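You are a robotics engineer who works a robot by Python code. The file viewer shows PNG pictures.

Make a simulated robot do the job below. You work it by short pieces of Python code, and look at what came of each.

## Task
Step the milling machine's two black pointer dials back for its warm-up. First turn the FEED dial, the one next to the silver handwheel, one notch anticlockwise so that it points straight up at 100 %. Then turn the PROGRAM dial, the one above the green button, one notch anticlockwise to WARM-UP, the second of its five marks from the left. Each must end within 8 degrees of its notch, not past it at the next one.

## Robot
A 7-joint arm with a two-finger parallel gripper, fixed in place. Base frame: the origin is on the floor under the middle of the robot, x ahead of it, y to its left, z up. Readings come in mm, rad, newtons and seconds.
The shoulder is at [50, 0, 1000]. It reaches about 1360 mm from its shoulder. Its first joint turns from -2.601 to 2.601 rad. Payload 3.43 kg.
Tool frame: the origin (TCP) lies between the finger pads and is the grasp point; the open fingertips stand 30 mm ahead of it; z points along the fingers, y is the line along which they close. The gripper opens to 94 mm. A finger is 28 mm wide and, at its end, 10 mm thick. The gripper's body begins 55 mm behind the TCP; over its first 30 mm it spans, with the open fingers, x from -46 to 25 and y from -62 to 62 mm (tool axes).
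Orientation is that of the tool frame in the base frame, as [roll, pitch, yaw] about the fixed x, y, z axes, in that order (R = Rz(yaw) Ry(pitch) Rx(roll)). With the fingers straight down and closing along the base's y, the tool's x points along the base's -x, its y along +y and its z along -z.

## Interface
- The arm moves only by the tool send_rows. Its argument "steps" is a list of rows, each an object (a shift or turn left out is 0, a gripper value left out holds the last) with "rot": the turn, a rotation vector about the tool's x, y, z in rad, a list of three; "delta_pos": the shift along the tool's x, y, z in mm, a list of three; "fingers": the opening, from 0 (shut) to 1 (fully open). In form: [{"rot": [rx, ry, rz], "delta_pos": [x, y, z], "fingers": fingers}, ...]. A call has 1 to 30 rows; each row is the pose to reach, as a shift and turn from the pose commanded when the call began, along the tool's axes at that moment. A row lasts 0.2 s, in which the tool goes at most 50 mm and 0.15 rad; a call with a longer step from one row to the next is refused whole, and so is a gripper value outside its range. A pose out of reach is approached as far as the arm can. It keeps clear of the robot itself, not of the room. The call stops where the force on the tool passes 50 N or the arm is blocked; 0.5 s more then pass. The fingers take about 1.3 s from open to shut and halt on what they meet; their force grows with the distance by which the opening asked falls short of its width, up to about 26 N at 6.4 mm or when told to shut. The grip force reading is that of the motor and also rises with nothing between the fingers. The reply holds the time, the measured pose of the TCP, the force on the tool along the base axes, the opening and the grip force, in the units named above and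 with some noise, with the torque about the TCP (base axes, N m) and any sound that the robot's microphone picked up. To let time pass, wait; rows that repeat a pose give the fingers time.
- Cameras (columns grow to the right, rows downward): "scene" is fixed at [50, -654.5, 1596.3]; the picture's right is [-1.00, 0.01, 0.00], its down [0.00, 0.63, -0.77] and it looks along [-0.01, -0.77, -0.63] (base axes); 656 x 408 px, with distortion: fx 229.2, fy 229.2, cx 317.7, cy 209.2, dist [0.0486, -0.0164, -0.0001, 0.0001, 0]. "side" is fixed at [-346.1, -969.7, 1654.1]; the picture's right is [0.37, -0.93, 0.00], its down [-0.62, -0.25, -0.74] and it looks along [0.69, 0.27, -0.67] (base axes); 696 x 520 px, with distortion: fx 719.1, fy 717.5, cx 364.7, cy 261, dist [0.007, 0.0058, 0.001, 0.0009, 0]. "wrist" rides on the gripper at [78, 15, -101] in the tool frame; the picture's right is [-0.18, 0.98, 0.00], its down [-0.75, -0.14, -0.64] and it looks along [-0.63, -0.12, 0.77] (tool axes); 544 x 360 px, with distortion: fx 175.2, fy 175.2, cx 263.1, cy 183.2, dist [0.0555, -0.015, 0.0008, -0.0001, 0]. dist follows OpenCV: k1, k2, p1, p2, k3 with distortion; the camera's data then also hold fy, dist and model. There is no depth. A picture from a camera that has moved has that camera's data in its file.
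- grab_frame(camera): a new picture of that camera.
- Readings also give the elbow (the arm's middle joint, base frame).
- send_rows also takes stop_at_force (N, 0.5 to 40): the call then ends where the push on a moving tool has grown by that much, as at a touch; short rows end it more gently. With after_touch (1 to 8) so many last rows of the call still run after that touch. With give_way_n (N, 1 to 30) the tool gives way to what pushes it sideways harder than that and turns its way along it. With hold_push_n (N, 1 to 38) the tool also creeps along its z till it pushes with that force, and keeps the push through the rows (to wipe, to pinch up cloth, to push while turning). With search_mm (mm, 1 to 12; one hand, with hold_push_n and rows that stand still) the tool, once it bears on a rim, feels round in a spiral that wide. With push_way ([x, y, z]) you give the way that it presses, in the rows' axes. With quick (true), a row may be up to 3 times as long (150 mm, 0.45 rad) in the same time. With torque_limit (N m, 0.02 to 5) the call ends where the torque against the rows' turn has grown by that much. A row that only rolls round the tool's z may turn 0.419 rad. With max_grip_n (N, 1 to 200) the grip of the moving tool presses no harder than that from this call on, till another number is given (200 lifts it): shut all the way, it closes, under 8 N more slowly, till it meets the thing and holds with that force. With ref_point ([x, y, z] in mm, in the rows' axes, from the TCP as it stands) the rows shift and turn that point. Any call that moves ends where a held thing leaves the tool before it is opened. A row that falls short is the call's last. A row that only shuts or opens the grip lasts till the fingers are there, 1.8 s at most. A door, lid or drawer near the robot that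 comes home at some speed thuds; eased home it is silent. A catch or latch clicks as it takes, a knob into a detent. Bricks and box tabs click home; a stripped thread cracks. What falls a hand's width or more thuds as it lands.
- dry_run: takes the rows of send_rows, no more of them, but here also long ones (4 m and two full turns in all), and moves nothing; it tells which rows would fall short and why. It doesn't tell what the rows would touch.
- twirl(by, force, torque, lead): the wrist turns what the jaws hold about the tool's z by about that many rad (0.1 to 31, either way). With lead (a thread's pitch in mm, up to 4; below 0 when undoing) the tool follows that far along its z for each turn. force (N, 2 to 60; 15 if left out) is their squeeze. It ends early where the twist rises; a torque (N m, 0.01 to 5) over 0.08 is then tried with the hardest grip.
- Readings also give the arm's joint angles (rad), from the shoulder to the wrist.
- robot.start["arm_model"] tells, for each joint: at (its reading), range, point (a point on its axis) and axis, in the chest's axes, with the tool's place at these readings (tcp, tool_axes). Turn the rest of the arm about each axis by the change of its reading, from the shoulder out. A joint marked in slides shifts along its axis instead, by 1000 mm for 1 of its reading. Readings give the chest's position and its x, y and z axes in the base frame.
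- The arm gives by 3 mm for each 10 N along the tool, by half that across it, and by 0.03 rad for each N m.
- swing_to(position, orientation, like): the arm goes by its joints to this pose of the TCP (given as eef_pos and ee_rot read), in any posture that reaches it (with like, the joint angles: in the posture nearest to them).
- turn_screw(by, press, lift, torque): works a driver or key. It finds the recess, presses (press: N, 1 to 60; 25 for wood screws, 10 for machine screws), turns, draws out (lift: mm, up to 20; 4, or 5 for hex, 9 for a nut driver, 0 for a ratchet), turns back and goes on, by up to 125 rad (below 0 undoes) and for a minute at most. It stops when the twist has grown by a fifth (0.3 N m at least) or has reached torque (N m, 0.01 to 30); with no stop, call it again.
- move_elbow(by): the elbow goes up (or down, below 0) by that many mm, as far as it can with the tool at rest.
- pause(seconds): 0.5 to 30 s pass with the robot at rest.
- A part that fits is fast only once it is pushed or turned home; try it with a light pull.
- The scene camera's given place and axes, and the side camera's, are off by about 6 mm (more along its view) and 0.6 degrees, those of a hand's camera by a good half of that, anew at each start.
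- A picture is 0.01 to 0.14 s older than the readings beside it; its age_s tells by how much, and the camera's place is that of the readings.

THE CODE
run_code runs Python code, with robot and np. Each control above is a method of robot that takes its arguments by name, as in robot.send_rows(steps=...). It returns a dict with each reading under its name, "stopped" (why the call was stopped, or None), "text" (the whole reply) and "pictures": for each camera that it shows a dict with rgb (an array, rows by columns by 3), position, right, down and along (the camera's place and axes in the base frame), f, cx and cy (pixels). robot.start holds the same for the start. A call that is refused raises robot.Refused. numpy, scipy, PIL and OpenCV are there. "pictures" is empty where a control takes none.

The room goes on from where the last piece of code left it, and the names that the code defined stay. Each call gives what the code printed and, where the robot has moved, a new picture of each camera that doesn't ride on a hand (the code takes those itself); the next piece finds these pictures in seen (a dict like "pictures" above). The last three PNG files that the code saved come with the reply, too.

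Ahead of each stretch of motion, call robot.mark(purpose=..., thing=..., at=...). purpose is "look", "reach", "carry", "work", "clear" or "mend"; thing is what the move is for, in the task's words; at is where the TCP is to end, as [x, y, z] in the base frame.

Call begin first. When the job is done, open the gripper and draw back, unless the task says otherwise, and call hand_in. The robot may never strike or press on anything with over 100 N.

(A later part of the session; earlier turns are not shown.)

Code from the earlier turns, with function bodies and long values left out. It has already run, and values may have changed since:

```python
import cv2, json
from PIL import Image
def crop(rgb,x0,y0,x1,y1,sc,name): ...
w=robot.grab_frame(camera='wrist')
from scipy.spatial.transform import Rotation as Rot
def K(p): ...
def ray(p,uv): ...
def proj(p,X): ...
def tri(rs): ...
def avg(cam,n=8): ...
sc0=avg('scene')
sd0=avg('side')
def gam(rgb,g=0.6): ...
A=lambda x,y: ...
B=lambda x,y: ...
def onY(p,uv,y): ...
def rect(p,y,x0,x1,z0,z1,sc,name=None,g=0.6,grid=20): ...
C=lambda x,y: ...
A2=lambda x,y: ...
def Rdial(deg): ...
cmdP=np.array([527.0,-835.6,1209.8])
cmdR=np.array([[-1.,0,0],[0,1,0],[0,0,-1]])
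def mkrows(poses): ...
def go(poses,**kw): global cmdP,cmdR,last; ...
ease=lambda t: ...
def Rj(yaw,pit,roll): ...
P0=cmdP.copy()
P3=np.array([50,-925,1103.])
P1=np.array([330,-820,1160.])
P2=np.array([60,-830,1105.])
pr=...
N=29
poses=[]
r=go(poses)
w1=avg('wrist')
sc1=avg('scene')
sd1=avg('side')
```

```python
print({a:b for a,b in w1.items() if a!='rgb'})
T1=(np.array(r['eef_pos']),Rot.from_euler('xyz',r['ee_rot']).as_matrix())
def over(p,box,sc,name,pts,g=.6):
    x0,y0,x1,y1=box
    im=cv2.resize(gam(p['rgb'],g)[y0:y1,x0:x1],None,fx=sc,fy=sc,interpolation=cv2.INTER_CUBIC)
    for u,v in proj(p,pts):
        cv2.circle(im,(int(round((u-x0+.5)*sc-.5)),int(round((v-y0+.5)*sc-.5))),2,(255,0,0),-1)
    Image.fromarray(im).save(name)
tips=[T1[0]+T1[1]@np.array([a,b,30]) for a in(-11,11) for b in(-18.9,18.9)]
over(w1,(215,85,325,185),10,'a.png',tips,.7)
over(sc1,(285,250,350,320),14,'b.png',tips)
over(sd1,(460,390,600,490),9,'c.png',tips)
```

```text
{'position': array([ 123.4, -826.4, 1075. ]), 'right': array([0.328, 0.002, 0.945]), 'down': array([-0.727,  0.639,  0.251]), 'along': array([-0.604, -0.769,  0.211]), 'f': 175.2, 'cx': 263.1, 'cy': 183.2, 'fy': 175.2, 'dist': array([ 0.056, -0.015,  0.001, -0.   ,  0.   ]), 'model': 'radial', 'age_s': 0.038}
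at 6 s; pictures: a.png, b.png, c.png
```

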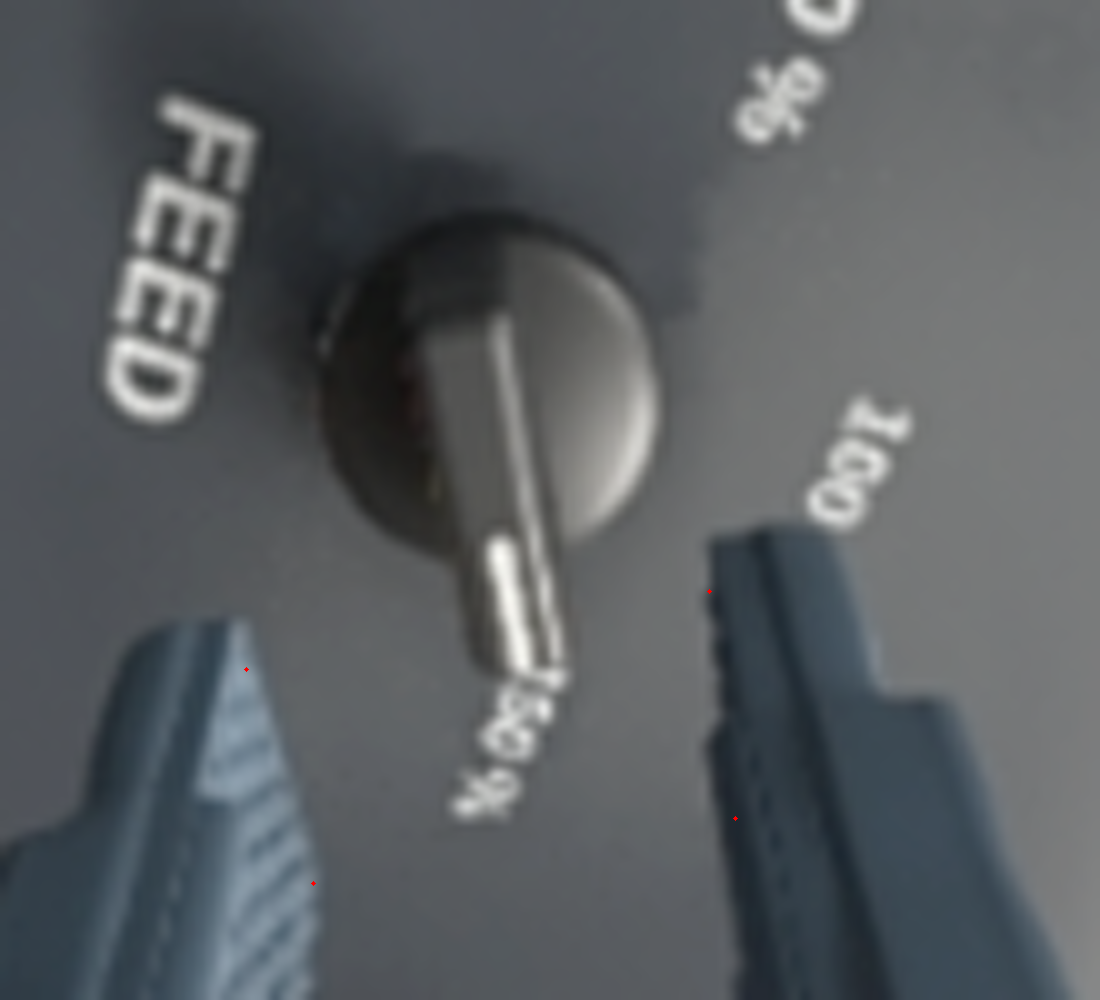

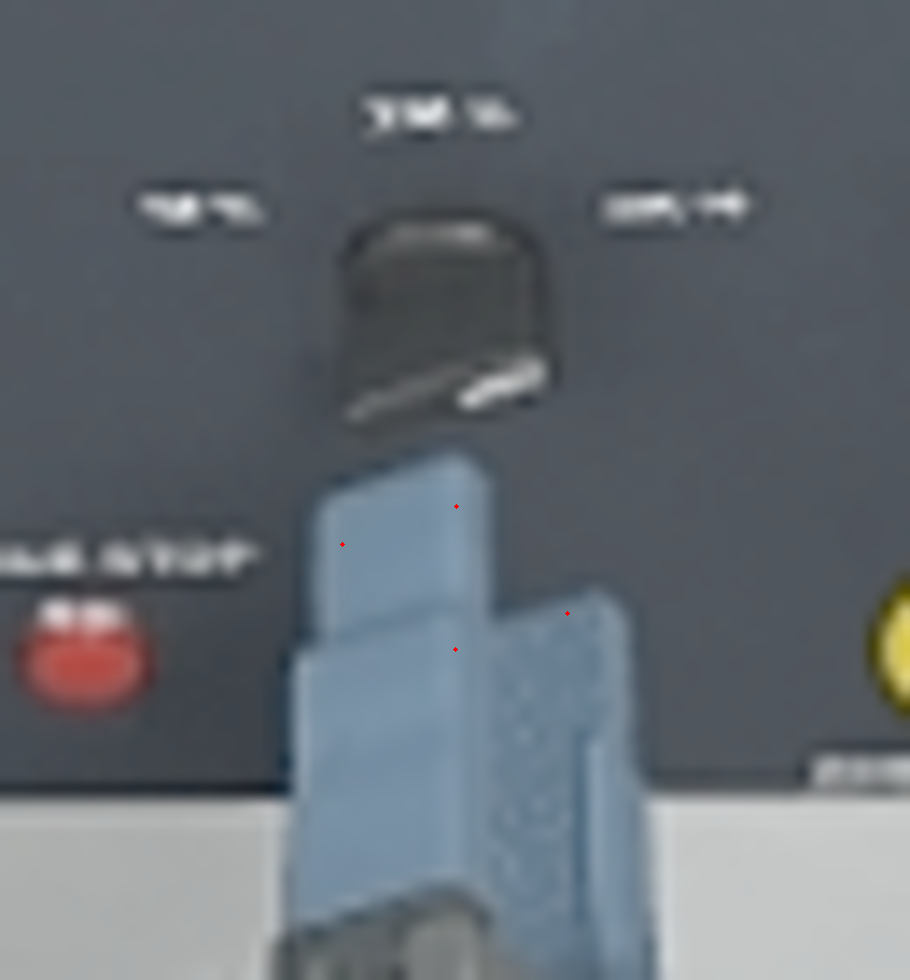

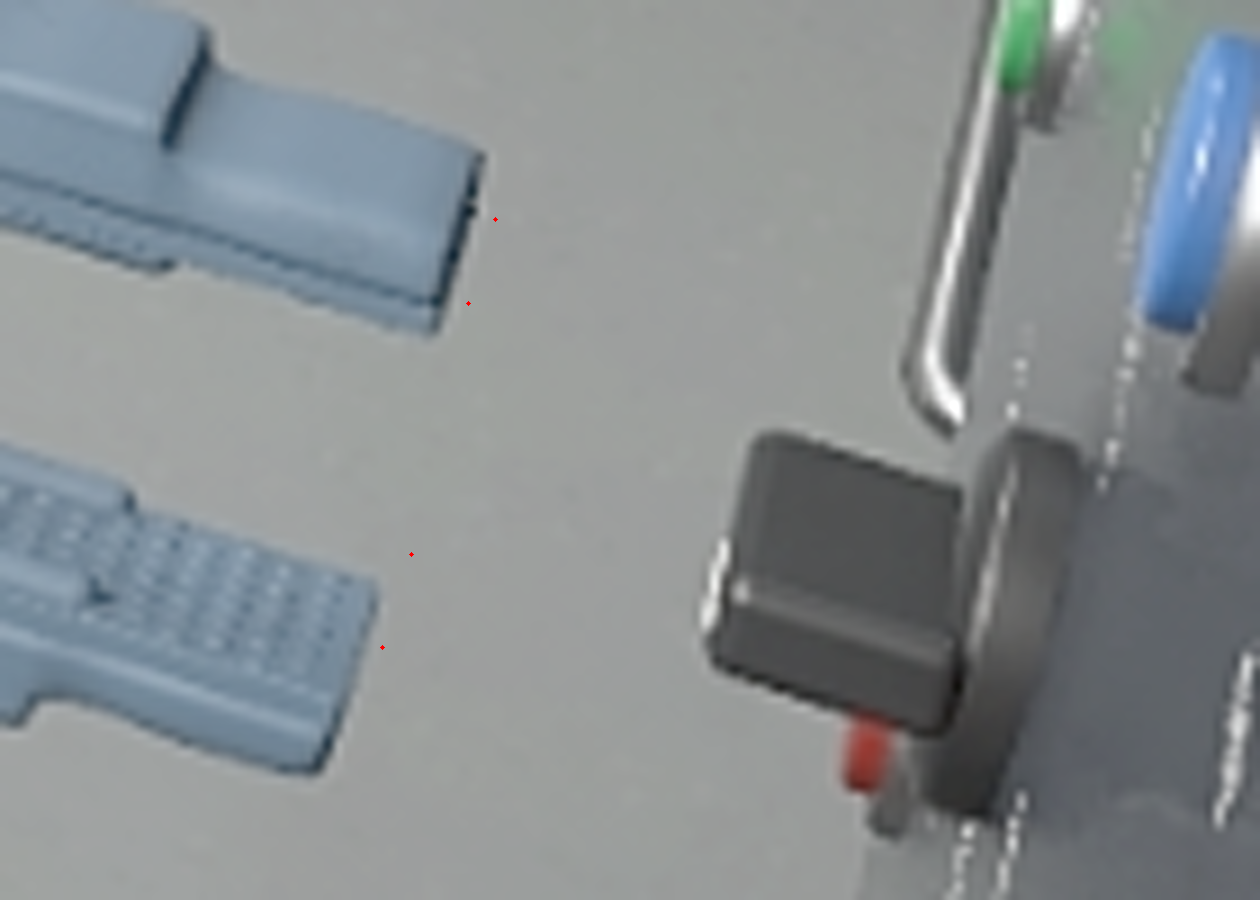

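```python
from scipy.optimize import least_squares
def Z(x0,y0,sc): return lambda x,y:(x0+(x+.5)/sc-.5,y0+(y+.5)/sc-.5)
Wz=Z(215,85,10);Sz=Z(285,250,14);Dz=Z(460,390,9);Wf=Z(0,0,2.5);D0=Z(440,0,7);Dp=Z(530,295,10)
def adj(p,v):
    q=dict(p);M=np.stack([p['right'],p['down'],p['along']],1)
    q['position']=p['position']+M@v[:3];M=M@Rot.from_rotvec(v[3:]).as_matrix()
    q['right'],q['down'],q['along']=M.T;return q
views={'sc':(sc1,0),'sd':(sd1,1),'w1':(w1,2)}
tp=lambda a,b,c=30:T1[0]+T1[1]@np.array([a,b,c])
known=[('w1',tp(14,18.9),Wz(708,540)),('w1',tp(14,-18.9),Wz(240,620)),('w1',tp(-14,-18.9),Wz(322,890)),
('sd',tp(-14,18.9),Dz(435,338)),('sd',tp(14,-18.9),Dz(378,585)),('sd',tp(-14,-18.9),Dz(338,712)),('sc',tp(-14,-18.9),Sz(592,592)),
('sd',np.array([527-14,-835.6-47,1179.8]),D0(708,745)),('sd',np.array([527-14,-835.6+47,1179.8]),D0(215,650))]
feat={
'fin':{'w1':Wz(498,540),'sd':Dz(724,542),'sc':Sz(463,403)},
'fout':{'w1':Wz(522,675),'sd':Dz(706,630),'sc':Sz(543,371)},
'blue':{'sc':A(862,152),'sd':B(363,520),'w1':Wf(858,487)},
'grey':{'sc':A(628,156),'sd':B(428,187),'w1':Wf(972,365)},
'white':{'sc':A(393,157),'sd':(620.5,257),'w1':Wf(1178,151)},
'yellow':{'sc':A(154,158),'sd':(631,201)},
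'green':{'sc':A(318,558),'sd':B(290,441)},
'l50':{'sc':Sz(201,209),'w1':Wf(741,220)},
'l150':{'sc':Sz(676,206),'w1':Wz(510,745)},
'unclamp':{'sc':A(381,85),'w1':Wf(1211,178)},
'progmark':{'sc':A2(310,322),'sd':Dp(426,240)},
}
def BA():
    names=list(feat);X0=[tri([ray(views[c][0],uv) for c,uv in feat[n].items()])[0] for n in names]
    sig=np.array([4,4,7,.008,.008,.008]*2+[2,2,3,.005,.005,.005])
    def res(v,pr=False):
        cs={k:adj(p,v[6*i:6*i+6]) for k,(p,i) in views.items()};o=[v[:18]/sig]
        for c,X,uv in known: 
            o.append((proj(cs[c],X)[0]-uv)/.8)
            if pr: print('k',c,o[-1]*.8)
        for j,n in enumerate(names):
            X=v[18+3*j:21+3*j];e=[(proj(cs[c],X)[0]-uv) for c,uv in feat[n].items()]
            o+= [x/.7 for x in e]
            if pr: print(n,X.round(1),np.round(e,1).tolist())
        return cs if pr else np.concatenate(o)
    so=least_squares(res,np.concatenate([np.zeros(18)]+X0),x_scale='jac',loss='soft_l1')
    print(so.x[:18].reshape(3,6));return res(so.x,True)
cs=BA()
rect(cs['w1'],-1013,10,90,1060,1140,10,'a.png',grid=10)
rect(cs['w1'],-987,10,90,1060,1140,10,'b.png',grid=10)
```

```text
[[-1.356  1.438  1.997 -0.004 -0.002  0.005]
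 [ 2.678  2.139  5.785  0.006  0.003 -0.001]
 [-0.486  1.396 -3.236 -0.004  0.004 -0.001]]
k w1 [-0.828  0.135]
k w1 [ 0.033 -0.021]
k w1 [ 0.106 -0.189]
k sd [-0.815  1.208]
k sd [ 0.087 -0.69 ]
k sd [ 0.29  -1.497]
k sc [ 0.773 -0.128]
k sd [ 0.163 -0.224]
k sd [-0.017  0.26 ]
fin [  51.9 -984.1 1102. ] [[0.4, -0.2], [-0.3, 0.5], [-0.3, -0.2]]
fout [  37.4 -984.5 1109. ] [[-0.4, 0.4], [0.3, -0.3], [-0.1, 0.2]]
blue [   -4.2 -1007.   1242.3] [[-0.4, 0.8], [0.3, 0.2], [0.3, 0.5]]
grey [   78.8 -1007.1  1243.3] [[0.1, 0.1], [0.1, 0.3], [0.5, -0.0]]
white [  163.4 -1007.   1245.7] [[-0.3, -0.3], [-0.3, -0.2], [-0.3, -0.1]]
yellow [  247.2 -1007.   1246.1] [[-0.1, -0.2], [-0.0, 0.1]]
green [  237.5 -1006.3   977.3] [[0.1, 0.2], [0.1, -0.0]]
l50 [   97.6 -1013.3  1118.1] [[0.1, 0.0], [0.0, -0.0]]
l150 [   12.6 -1013.4  1117.5] [[-0.0, -0.0], [-0.0, 0.0]]
unclamp [  163.3 -1014.6  1272.6] [[0.4, -0.0], [0.1, -0.1]]
progmark [ 213.9 -984.2 1111.9] [[-0.1, -0.1], [-0.0, 0.0]]
at 6 s; pictures: a.png, b.png
```

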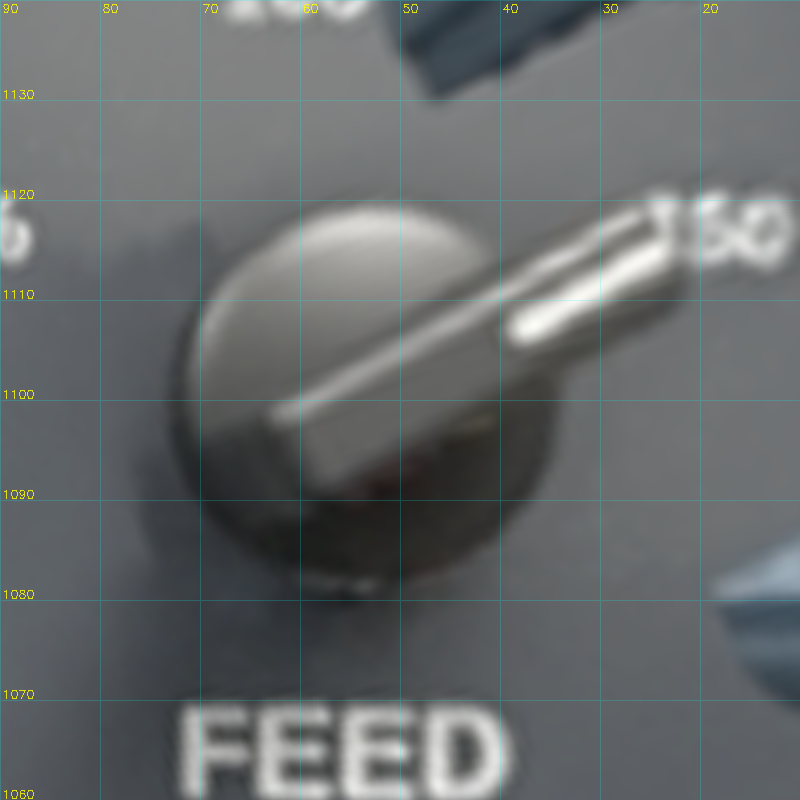

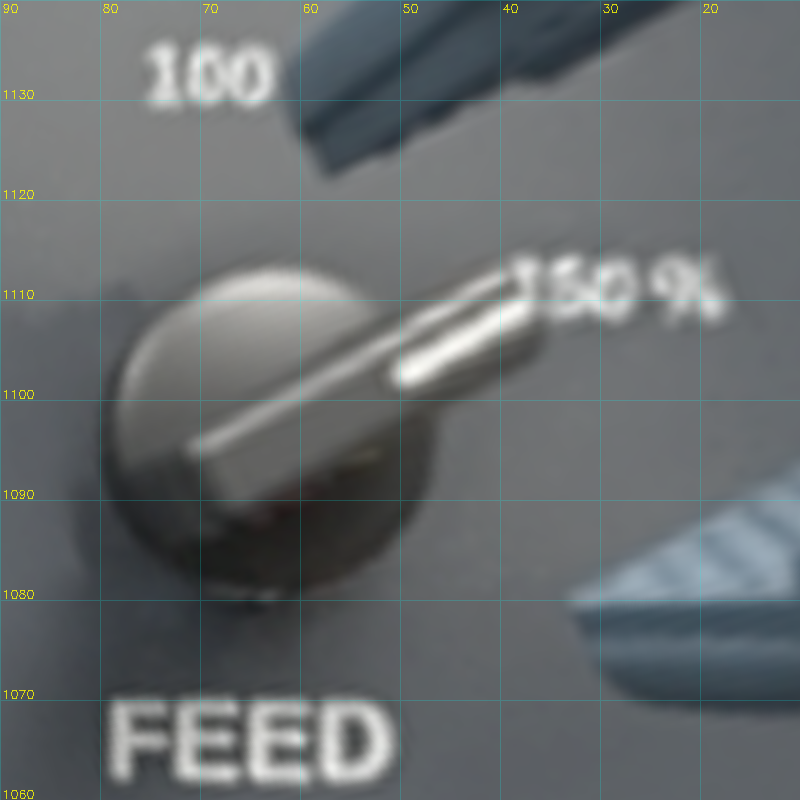

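```python
Pa=cmdP.copy();Pb=np.array([55,-973.5,1100.5]);N=6
poses=[]
for i in range(1,N+1):
    u=ease(i/N);v=ease(min(1,i/4))
    poses.append((Pa+(Pb-Pa)*np.array([v,u,v]),Rdial(60),.4-.12*u))
robot.mark(purpose='reach',thing='FEED dial',at=Pb.tolist())
r=go(poses)
def look():
    global w,sc,sd
    w=avg('wrist',5);sc=avg('scene',5);sd=avg('side',5)
look()
crop(gam(w['rgb'],.7),190,90,340,220,7,'a.png')
crop(gam(sd['rgb']),480,390,620,510,8,'b.png')
```

```text
time: 7.9
eef_pos: [53.0, -975.0, 1099.9]
ee_rot: [1.569, 0.521, 0.004]
ft_force: [-0.7, 1.2, -0.1]
moment: [-0.03, 0.0, -0.02]
opening: 27.7
grasp_force: 0.1
joint angles: [1.567, 1.7, 0.12, 0.159, 0.005, -0.127, 1.045]
elbow: [54.1, -675.1, 1087.5]
joints allow a turn about the tool's z of: [1.92, -4.189]
chest position: [-0.0, 0.8, 1000.2]
chest axes: [[1.0, 0.0, 0.0], [0.0, 1.0, 0.0], [0.0, 0.0, 1.0]]
at 8 s; pictures: scene, side, a.png, b.png
```

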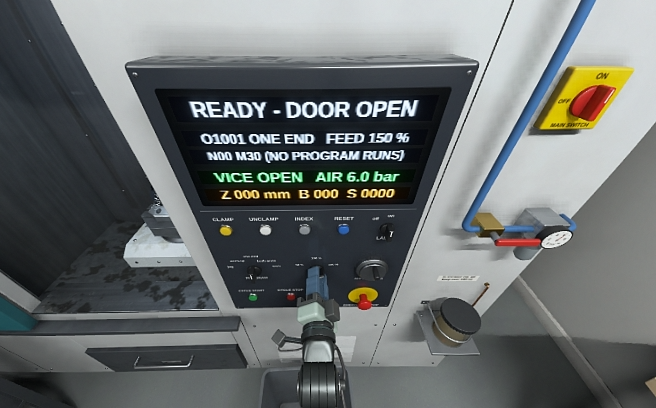

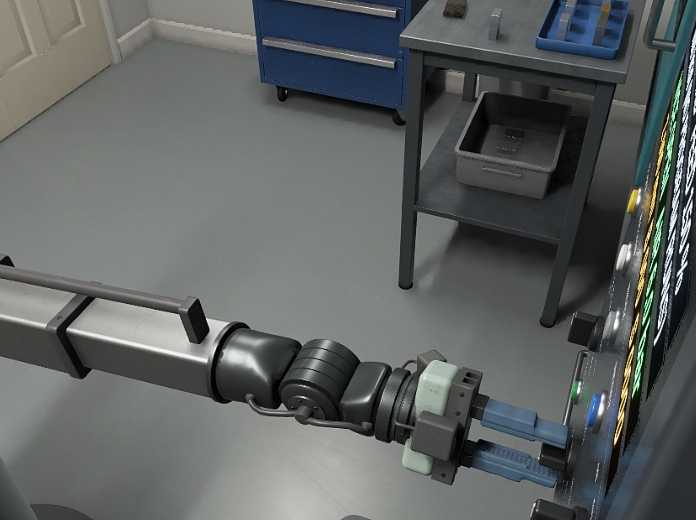

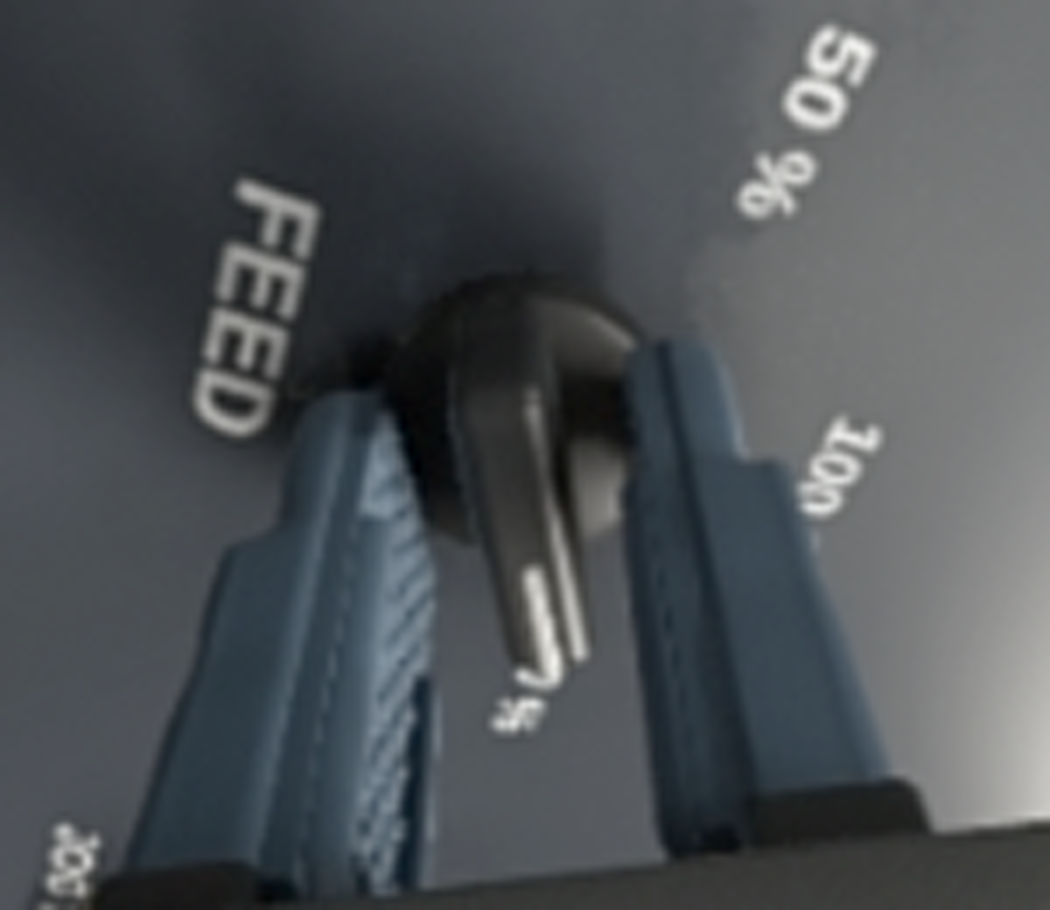

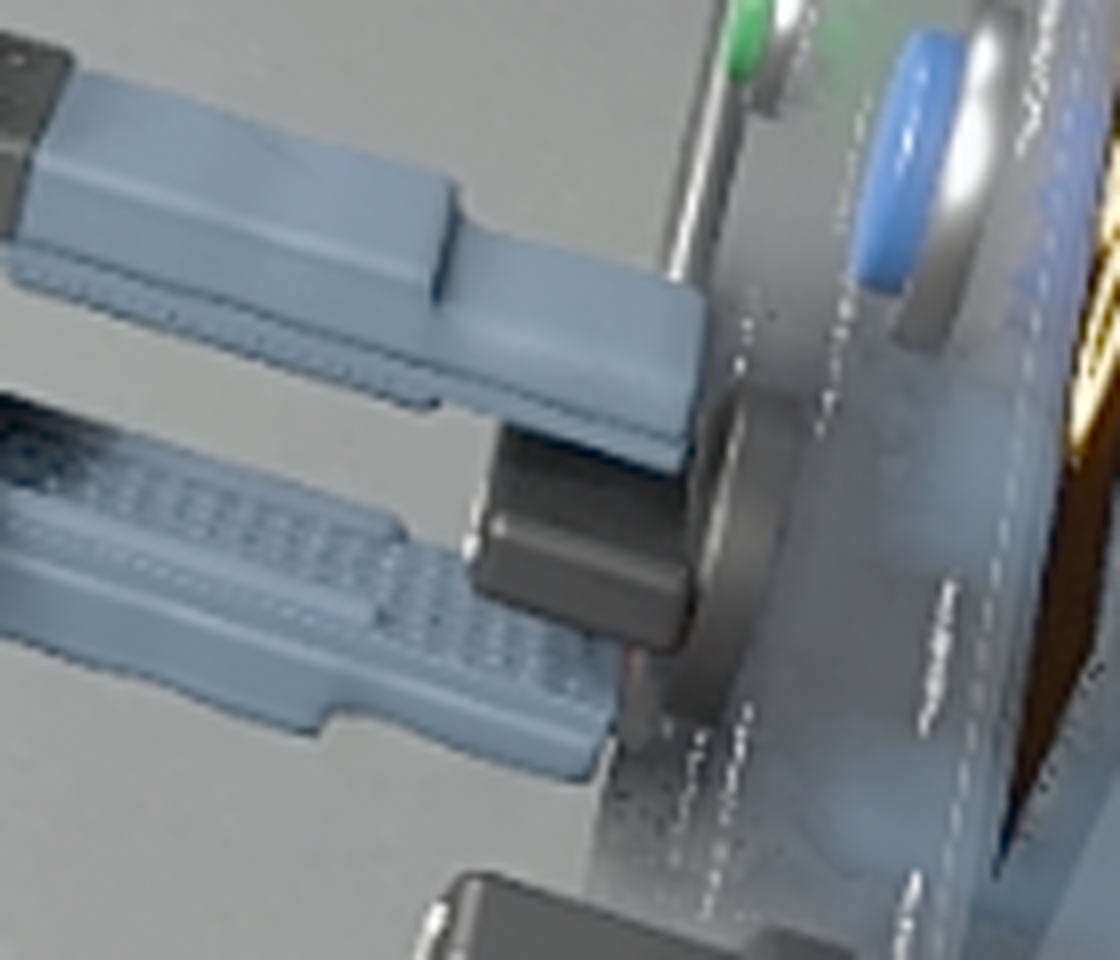

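```python
robot.mark(purpose='work',thing='FEED dial',at=cmdP.tolist())
r=go([(cmdP.copy(),Rdial(60),0)])
if 5<r['opening']<15 and np.linalg.norm(r['ft_force'])<12:
    N=9;Pc=cmdP.copy()
    r=go([(Pc,Rdial(60*(1-(.5*ease(i/N)+.5*i/N))),0) for i in range(1,N+1)],torque_limit=1.0)
look()
crop(gam(w['rgb'],.7),190,90,340,220,7,'a.png')
crop(gam(sd['rgb']),480,390,620,510,8,'b.png')
```

```text
time: 9.2
eef_pos: [53.3, -975.1, 1100.4]
ee_rot: [1.567, 0.523, 0.002]
ft_force: [2.5, 0.5, 1.4]
mean force: [0.55, 0.03, 0.53]
moment: [0.06, 0.06, -0.19]
opening: 11.1
grasp_force: 25.8
joint angles: [1.567, 1.7, 0.12, 0.159, -0.003, -0.129, 1.051]
elbow: [51.7, -675.5, 1087.0]
joints allow a turn about the tool's z of: [1.92, -4.189]
chest position: [0.1, 0.9, 1000.2]
chest axes: [[1.0, 0.0, -0.0001], [0.0, 1.0, -0.0001], [0.0001, 0.0001, 1.0]]
time: 11.4
eef_pos: [54.5, -974.2, 1101.7]
ee_rot: [-1.448, 1.568, -3.02]
ft_force: [-3.2, -0.5, 5.8]
moment: [0.1, -0.03, 0.14]
opening: 11.1
grasp_force: 26.1
joint angles: [1.564, 1.702, 0.122, 0.159, -0.059, -0.131, 0.058]
elbow: [51.8, -676.2, 1090.6]
joints allow a turn about the tool's z of: [2.967, -3.142]
chest position: [-0.1, 1.0, 1000.2]
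chest axes: [[1.0, 0.0, 0.0001], [0.0, 1.0, -0.0002], [-0.0001, 0.0002, 1.0]]
heard: click
at 11 s; pictures: scene, side, a.png, b.png
```

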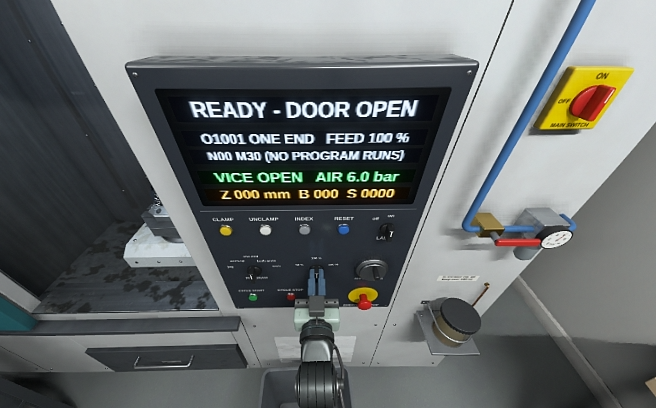

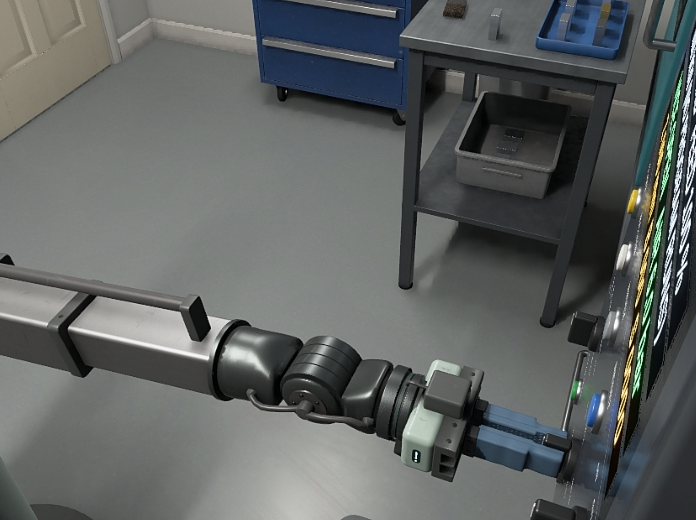

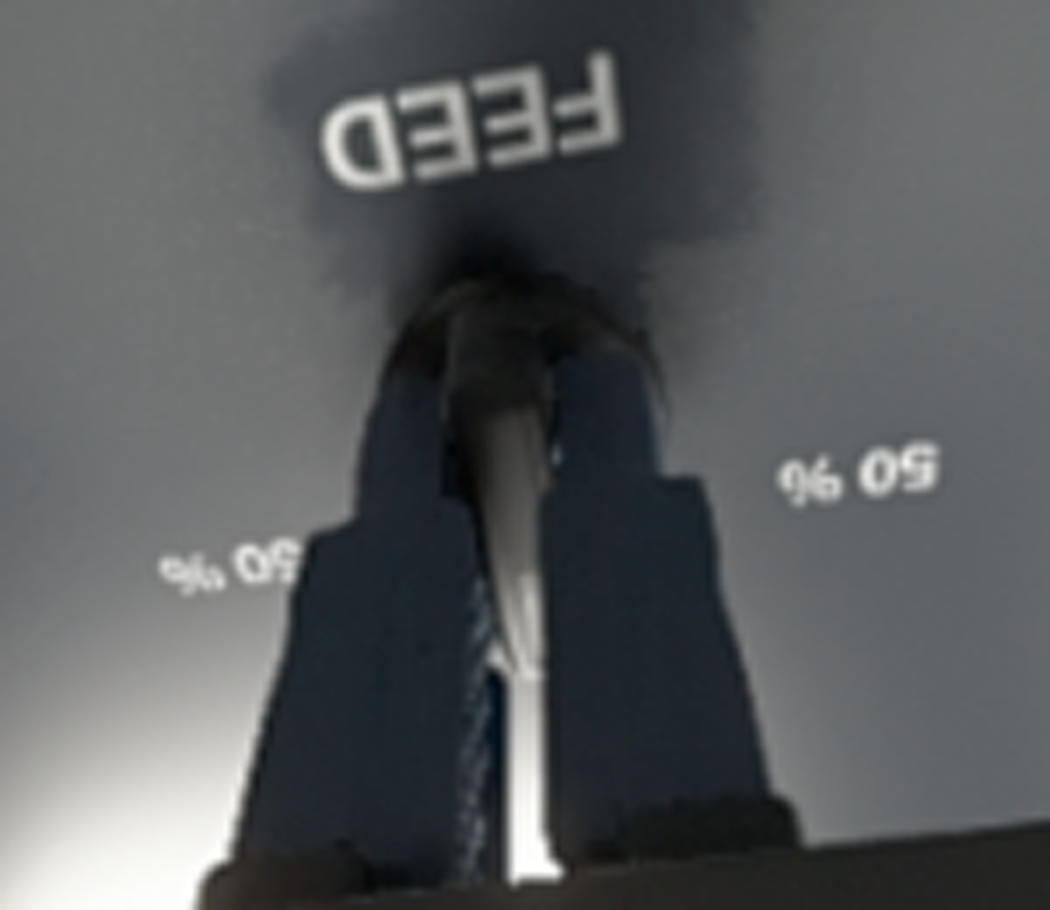

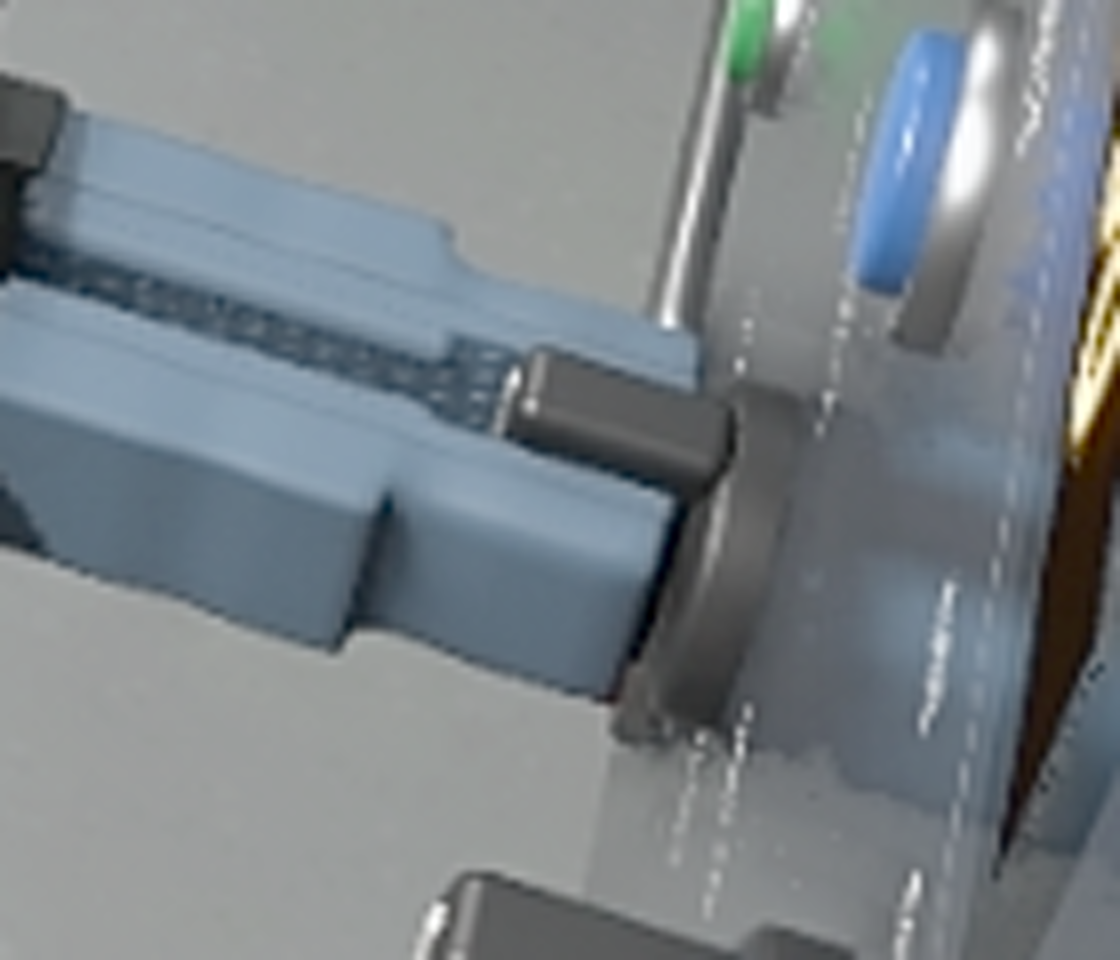

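```python
for n,uv in {'jog':(103,220),'warm':(173,160),'one':(306,114),'both':(464,159),'wash':(565,211),'100':(965,131),'50':(795,198),'150':(1133,197)}.items(): print(n,onY(cs['sc'],A2(*uv),-1013.7))
Pa=cmdP.copy();R0=Rdial(0)
def bez(ps,u):
    ps=[np.array(p,float) for p in ps]
    while len(ps)>1: ps=[a*(1-u)+b*u for a,b in zip(ps,ps[1:])]
    return ps[0]
Pm=np.array([55,-945,1100.5]);Pe=np.array([214.5,-935,1101.5])
robot.mark(purpose='clear',thing='FEED dial',at=Pm.tolist())
r=go([(Pa,R0,.3)]+[(Pa+(Pm-Pa)*u,R0,.3) for u in(.2,.6,1)])
robot.mark(purpose='reach',thing='PROGRAM dial',at=[214.5,-973.5,1101.5])
N=10
poses=[(bez([Pm,[58,-915,1100.5],[212,-905,1101.5],Pe],.5*ease(i/N)+.5*i/N),R0,.3) for i in range(1,N+1)]
r=go(poses)
look()
crop(gam(w['rgb'],.7),0,0,544,360,2.5,'a.png')
vw=np.array([-0.486,1.396,-3.236,-0.004,0.004,-0.001])
rect(adj(w,vw),-1013.7,130,300,1040,1170,7,'b.png',grid=10)
crop(gam(sd['rgb']),470,270,640,510,5,'c.png')
```

```text
jog [  271.581 -1013.7    1113.417]
warm [  248.974 -1013.7    1136.734]
one [  213.487 -1013.7    1153.416]
both [  178.204 -1013.7    1135.345]
wash [  155.897 -1013.7    1114.031]
100 [   54.529 -1013.7    1143.736]
50 [   97.616 -1013.7    1118.079]
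150 [   12.37 -1013.7   1117.04]
time: 13.8
eef_pos: [56.3, -945.0, 1101.6]
ee_rot: [-1.503, 1.569, -3.075]
ft_force: [-0.2, 0.1, -0.2]
moment: [-0.01, -0.01, -0.01]
opening: 28.1
grasp_force: 0.1
joint angles: [1.562, 1.707, 0.108, 0.145, -0.07, -0.136, 0.066]
elbow: [56.9, -645.5, 1088.1]
joints allow a turn about the tool's z of: [2.967, -3.142]
chest position: [-0.0, 0.8, 1000.2]
chest axes: [[1.0, 0.0, 0.0], [0.0, 1.0, 0.0], [0.0, 0.0, 1.0]]
time: 16.2
eef_pos: [214.7, -936.7, 1101.5]
ee_rot: [-1.472, 1.567, -3.046]
ft_force: [0.3, 0.3, 0.3]
moment: [0.02, -0.01, 0.01]
opening: 28.1
grasp_force: 0.0
joint angles: [1.351, 1.705, 0.113, 0.148, -1.038, -0.258, 1.019]
elbow: [191.1, -639.3, 1085.4]
joints allow a turn about the tool's z of: [1.92, -4.014]
chest position: [-0.0, 0.8, 1000.2]
chest axes: [[1.0, 0.0, 0.0], [0.0, 1.0, 0.0], [0.0, 0.0, 1.0]]
at 16 s; pictures: scene, side, a.png, b.png, c.png
```

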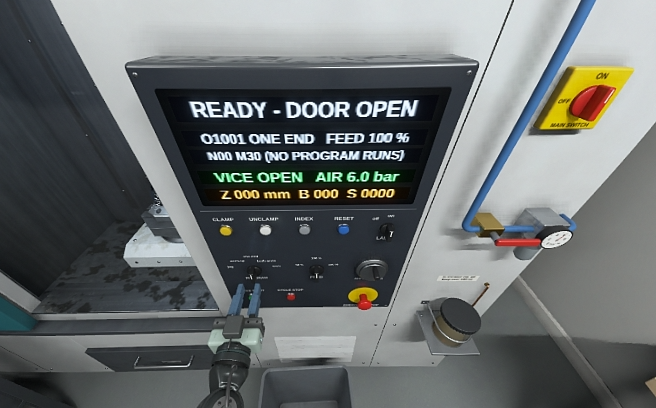

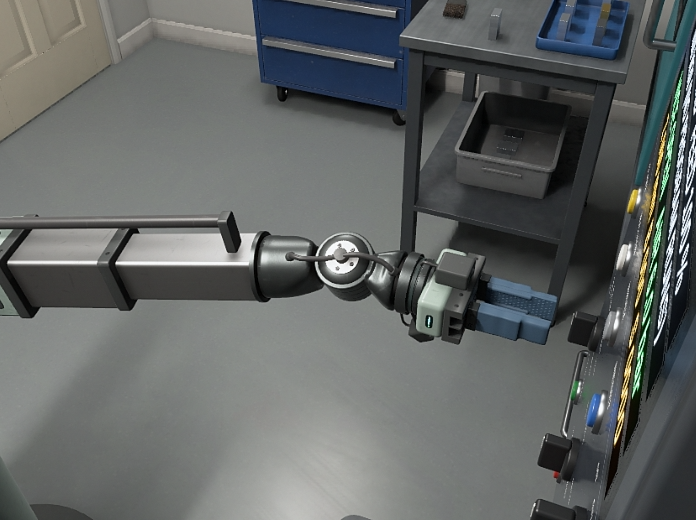

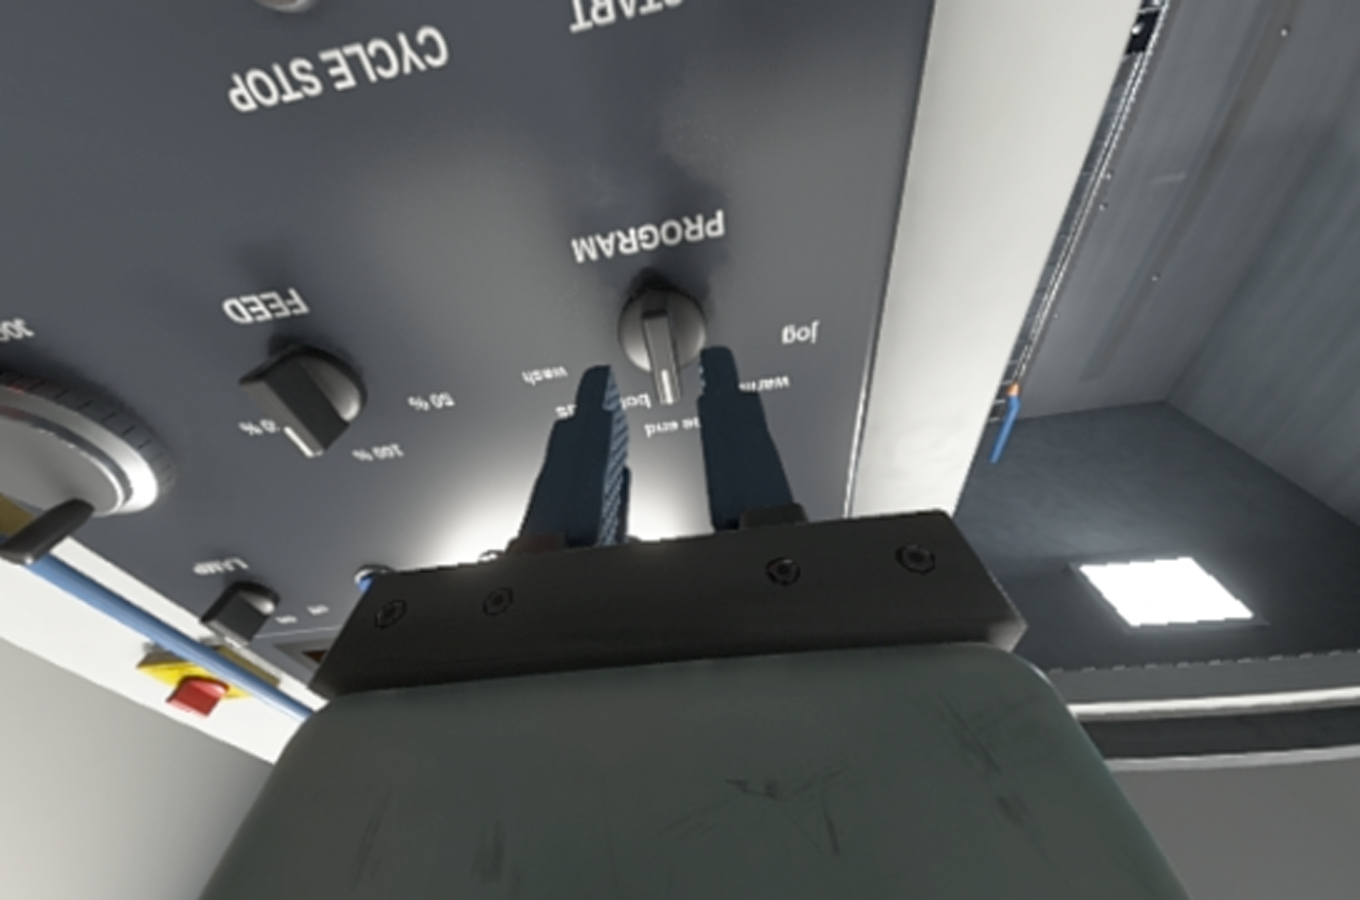

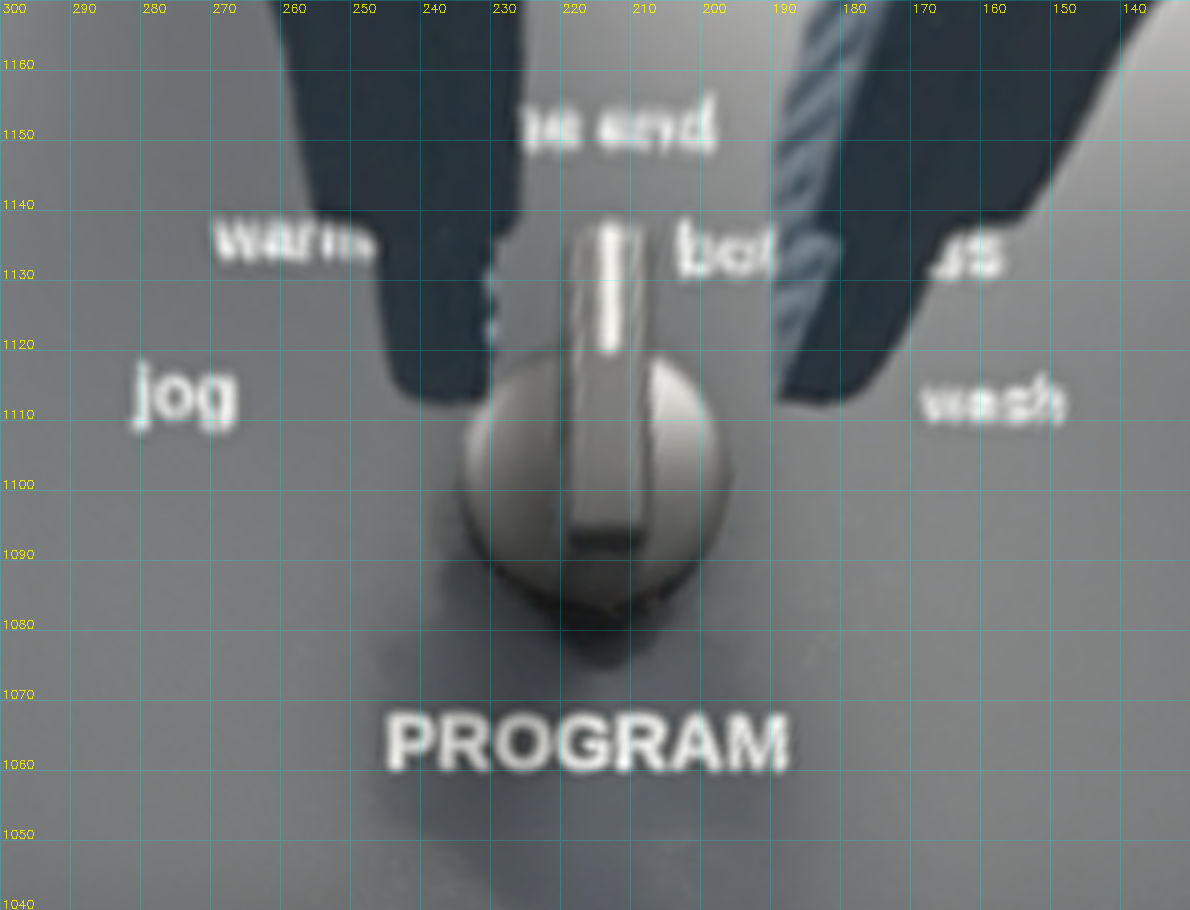

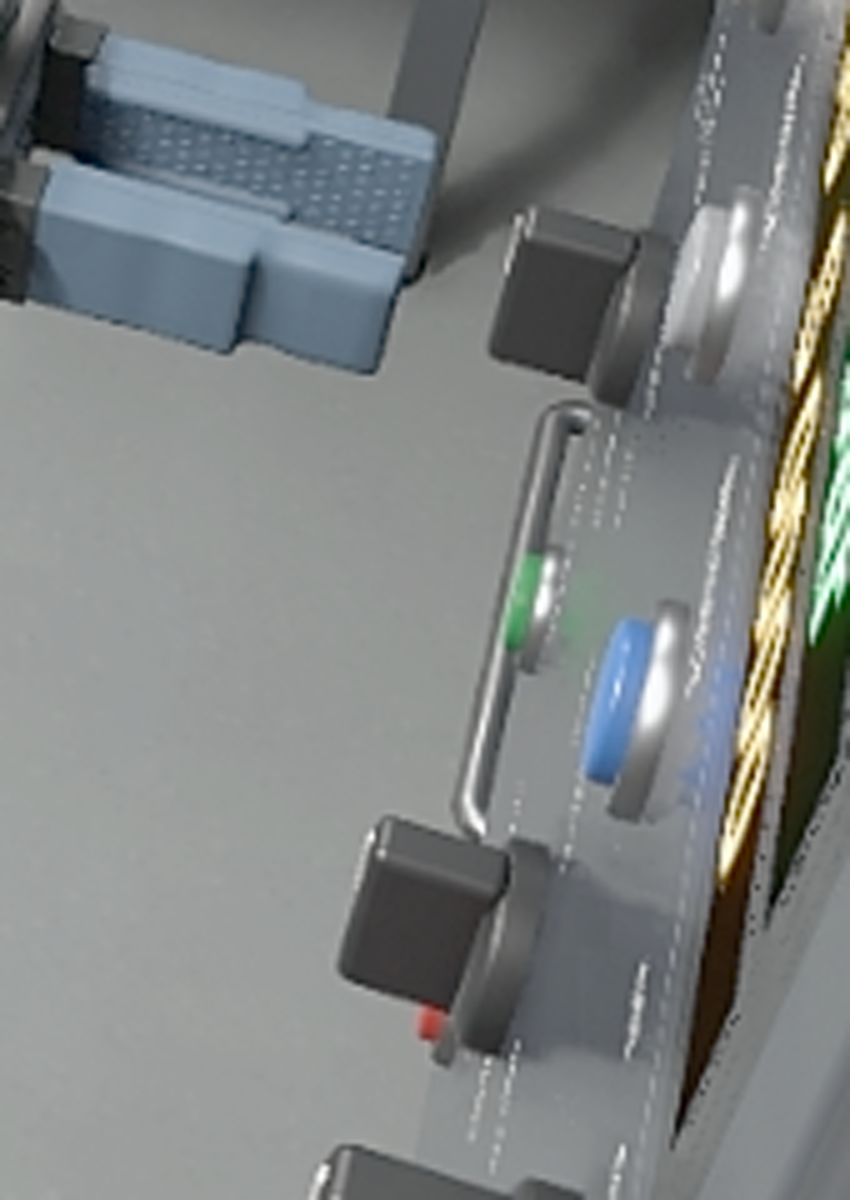

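```python
Pa=cmdP.copy();Pb=np.array([214.7,-973,1100.8]);N=5
robot.mark(purpose='reach',thing='PROGRAM dial',at=Pb.tolist())
r=go([(Pa+(Pb-Pa)*ease(i/N),R0,.3) for i in range(1,N+1)])
if r['stopped'] is None and np.linalg.norm(r['ft_force'])<5:
    robot.mark(purpose='work',thing='PROGRAM dial',at=Pb.tolist())
    r=go([(Pb,R0,0)])
    if 5<r['opening']<15 and np.linalg.norm(r['ft_force'])<12:
        N=7
        r=go([(Pb,Rdial(-36*(.5*ease(i/N)+.5*i/N)),0) for i in range(1,N+1)],torque_limit=1.0)
look()
crop(gam(w['rgb'],.7),190,70,360,220,7,'a.png')
rect(adj(w,vw),-1013.7,130,300,1040,1170,7,'b.png',grid=10)
```

```text
time: 17.6
eef_pos: [213.8, -972.6, 1100.4]
ee_rot: [-1.408, 1.566, -2.98]
ft_force: [-0.1, -0.2, 1.0]
moment: [-0.04, -0.01, 0.0]
opening: 28.1
grasp_force: 0.0
joint angles: [1.36, 1.698, 0.131, 0.166, -1.04, -0.246, 1.023]
elbow: [191.4, -675.8, 1088.9]
joints allow a turn about the tool's z of: [1.92, -4.014]
chest position: [-0.0, 0.8, 1000.2]
chest axes: [[1.0, 0.0, 0.0], [0.0, 1.0, 0.0], [0.0, 0.0, 1.0]]
time: 18.6
eef_pos: [213.6, -972.6, 1100.5]
ee_rot: [-1.411, 1.565, -2.981]
ft_force: [-1.3, -0.4, -0.9]
mean force: [0.06, 0.08, 0.14]
moment: [0.08, 0.01, 0.02]
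opening: 11.1
grasp_force: 25.9
joint angles: [1.361, 1.698, 0.131, 0.166, -1.04, -0.246, 1.023]
elbow: [191.4, -675.8, 1088.9]
joints allow a turn about the tool's z of: [1.92, -4.014]
chest position: [-0.0, 0.8, 1000.2]
chest axes: [[1.0, 0.0, 0.0], [0.0, 1.0, 0.0], [0.0, 0.0, 1.0]]
time: 20.4
eef_pos: [214.1, -972.6, 1100.4]
ee_rot: [-1.571, 0.94, 3.14]
ft_force: [3.5, -1.0, 1.0]
moment: [0.18, -0.01, -0.01]
opening: 11.1
grasp_force: 25.9
joint angles: [1.361, 1.698, 0.131, 0.164, -1.031, -0.246, 0.387]
elbow: [191.4, -675.8, 1088.9]
joints allow a turn about the tool's z of: [2.618, -3.316]
chest position: [0.1, 0.8, 1000.2]
chest axes: [[1.0, 0.0, -0.0001], [0.0, 1.0, 0.0], [0.0001, 0.0, 1.0]]
heard: click
at 20 s; pictures: scene, side, a.png, b.png
```

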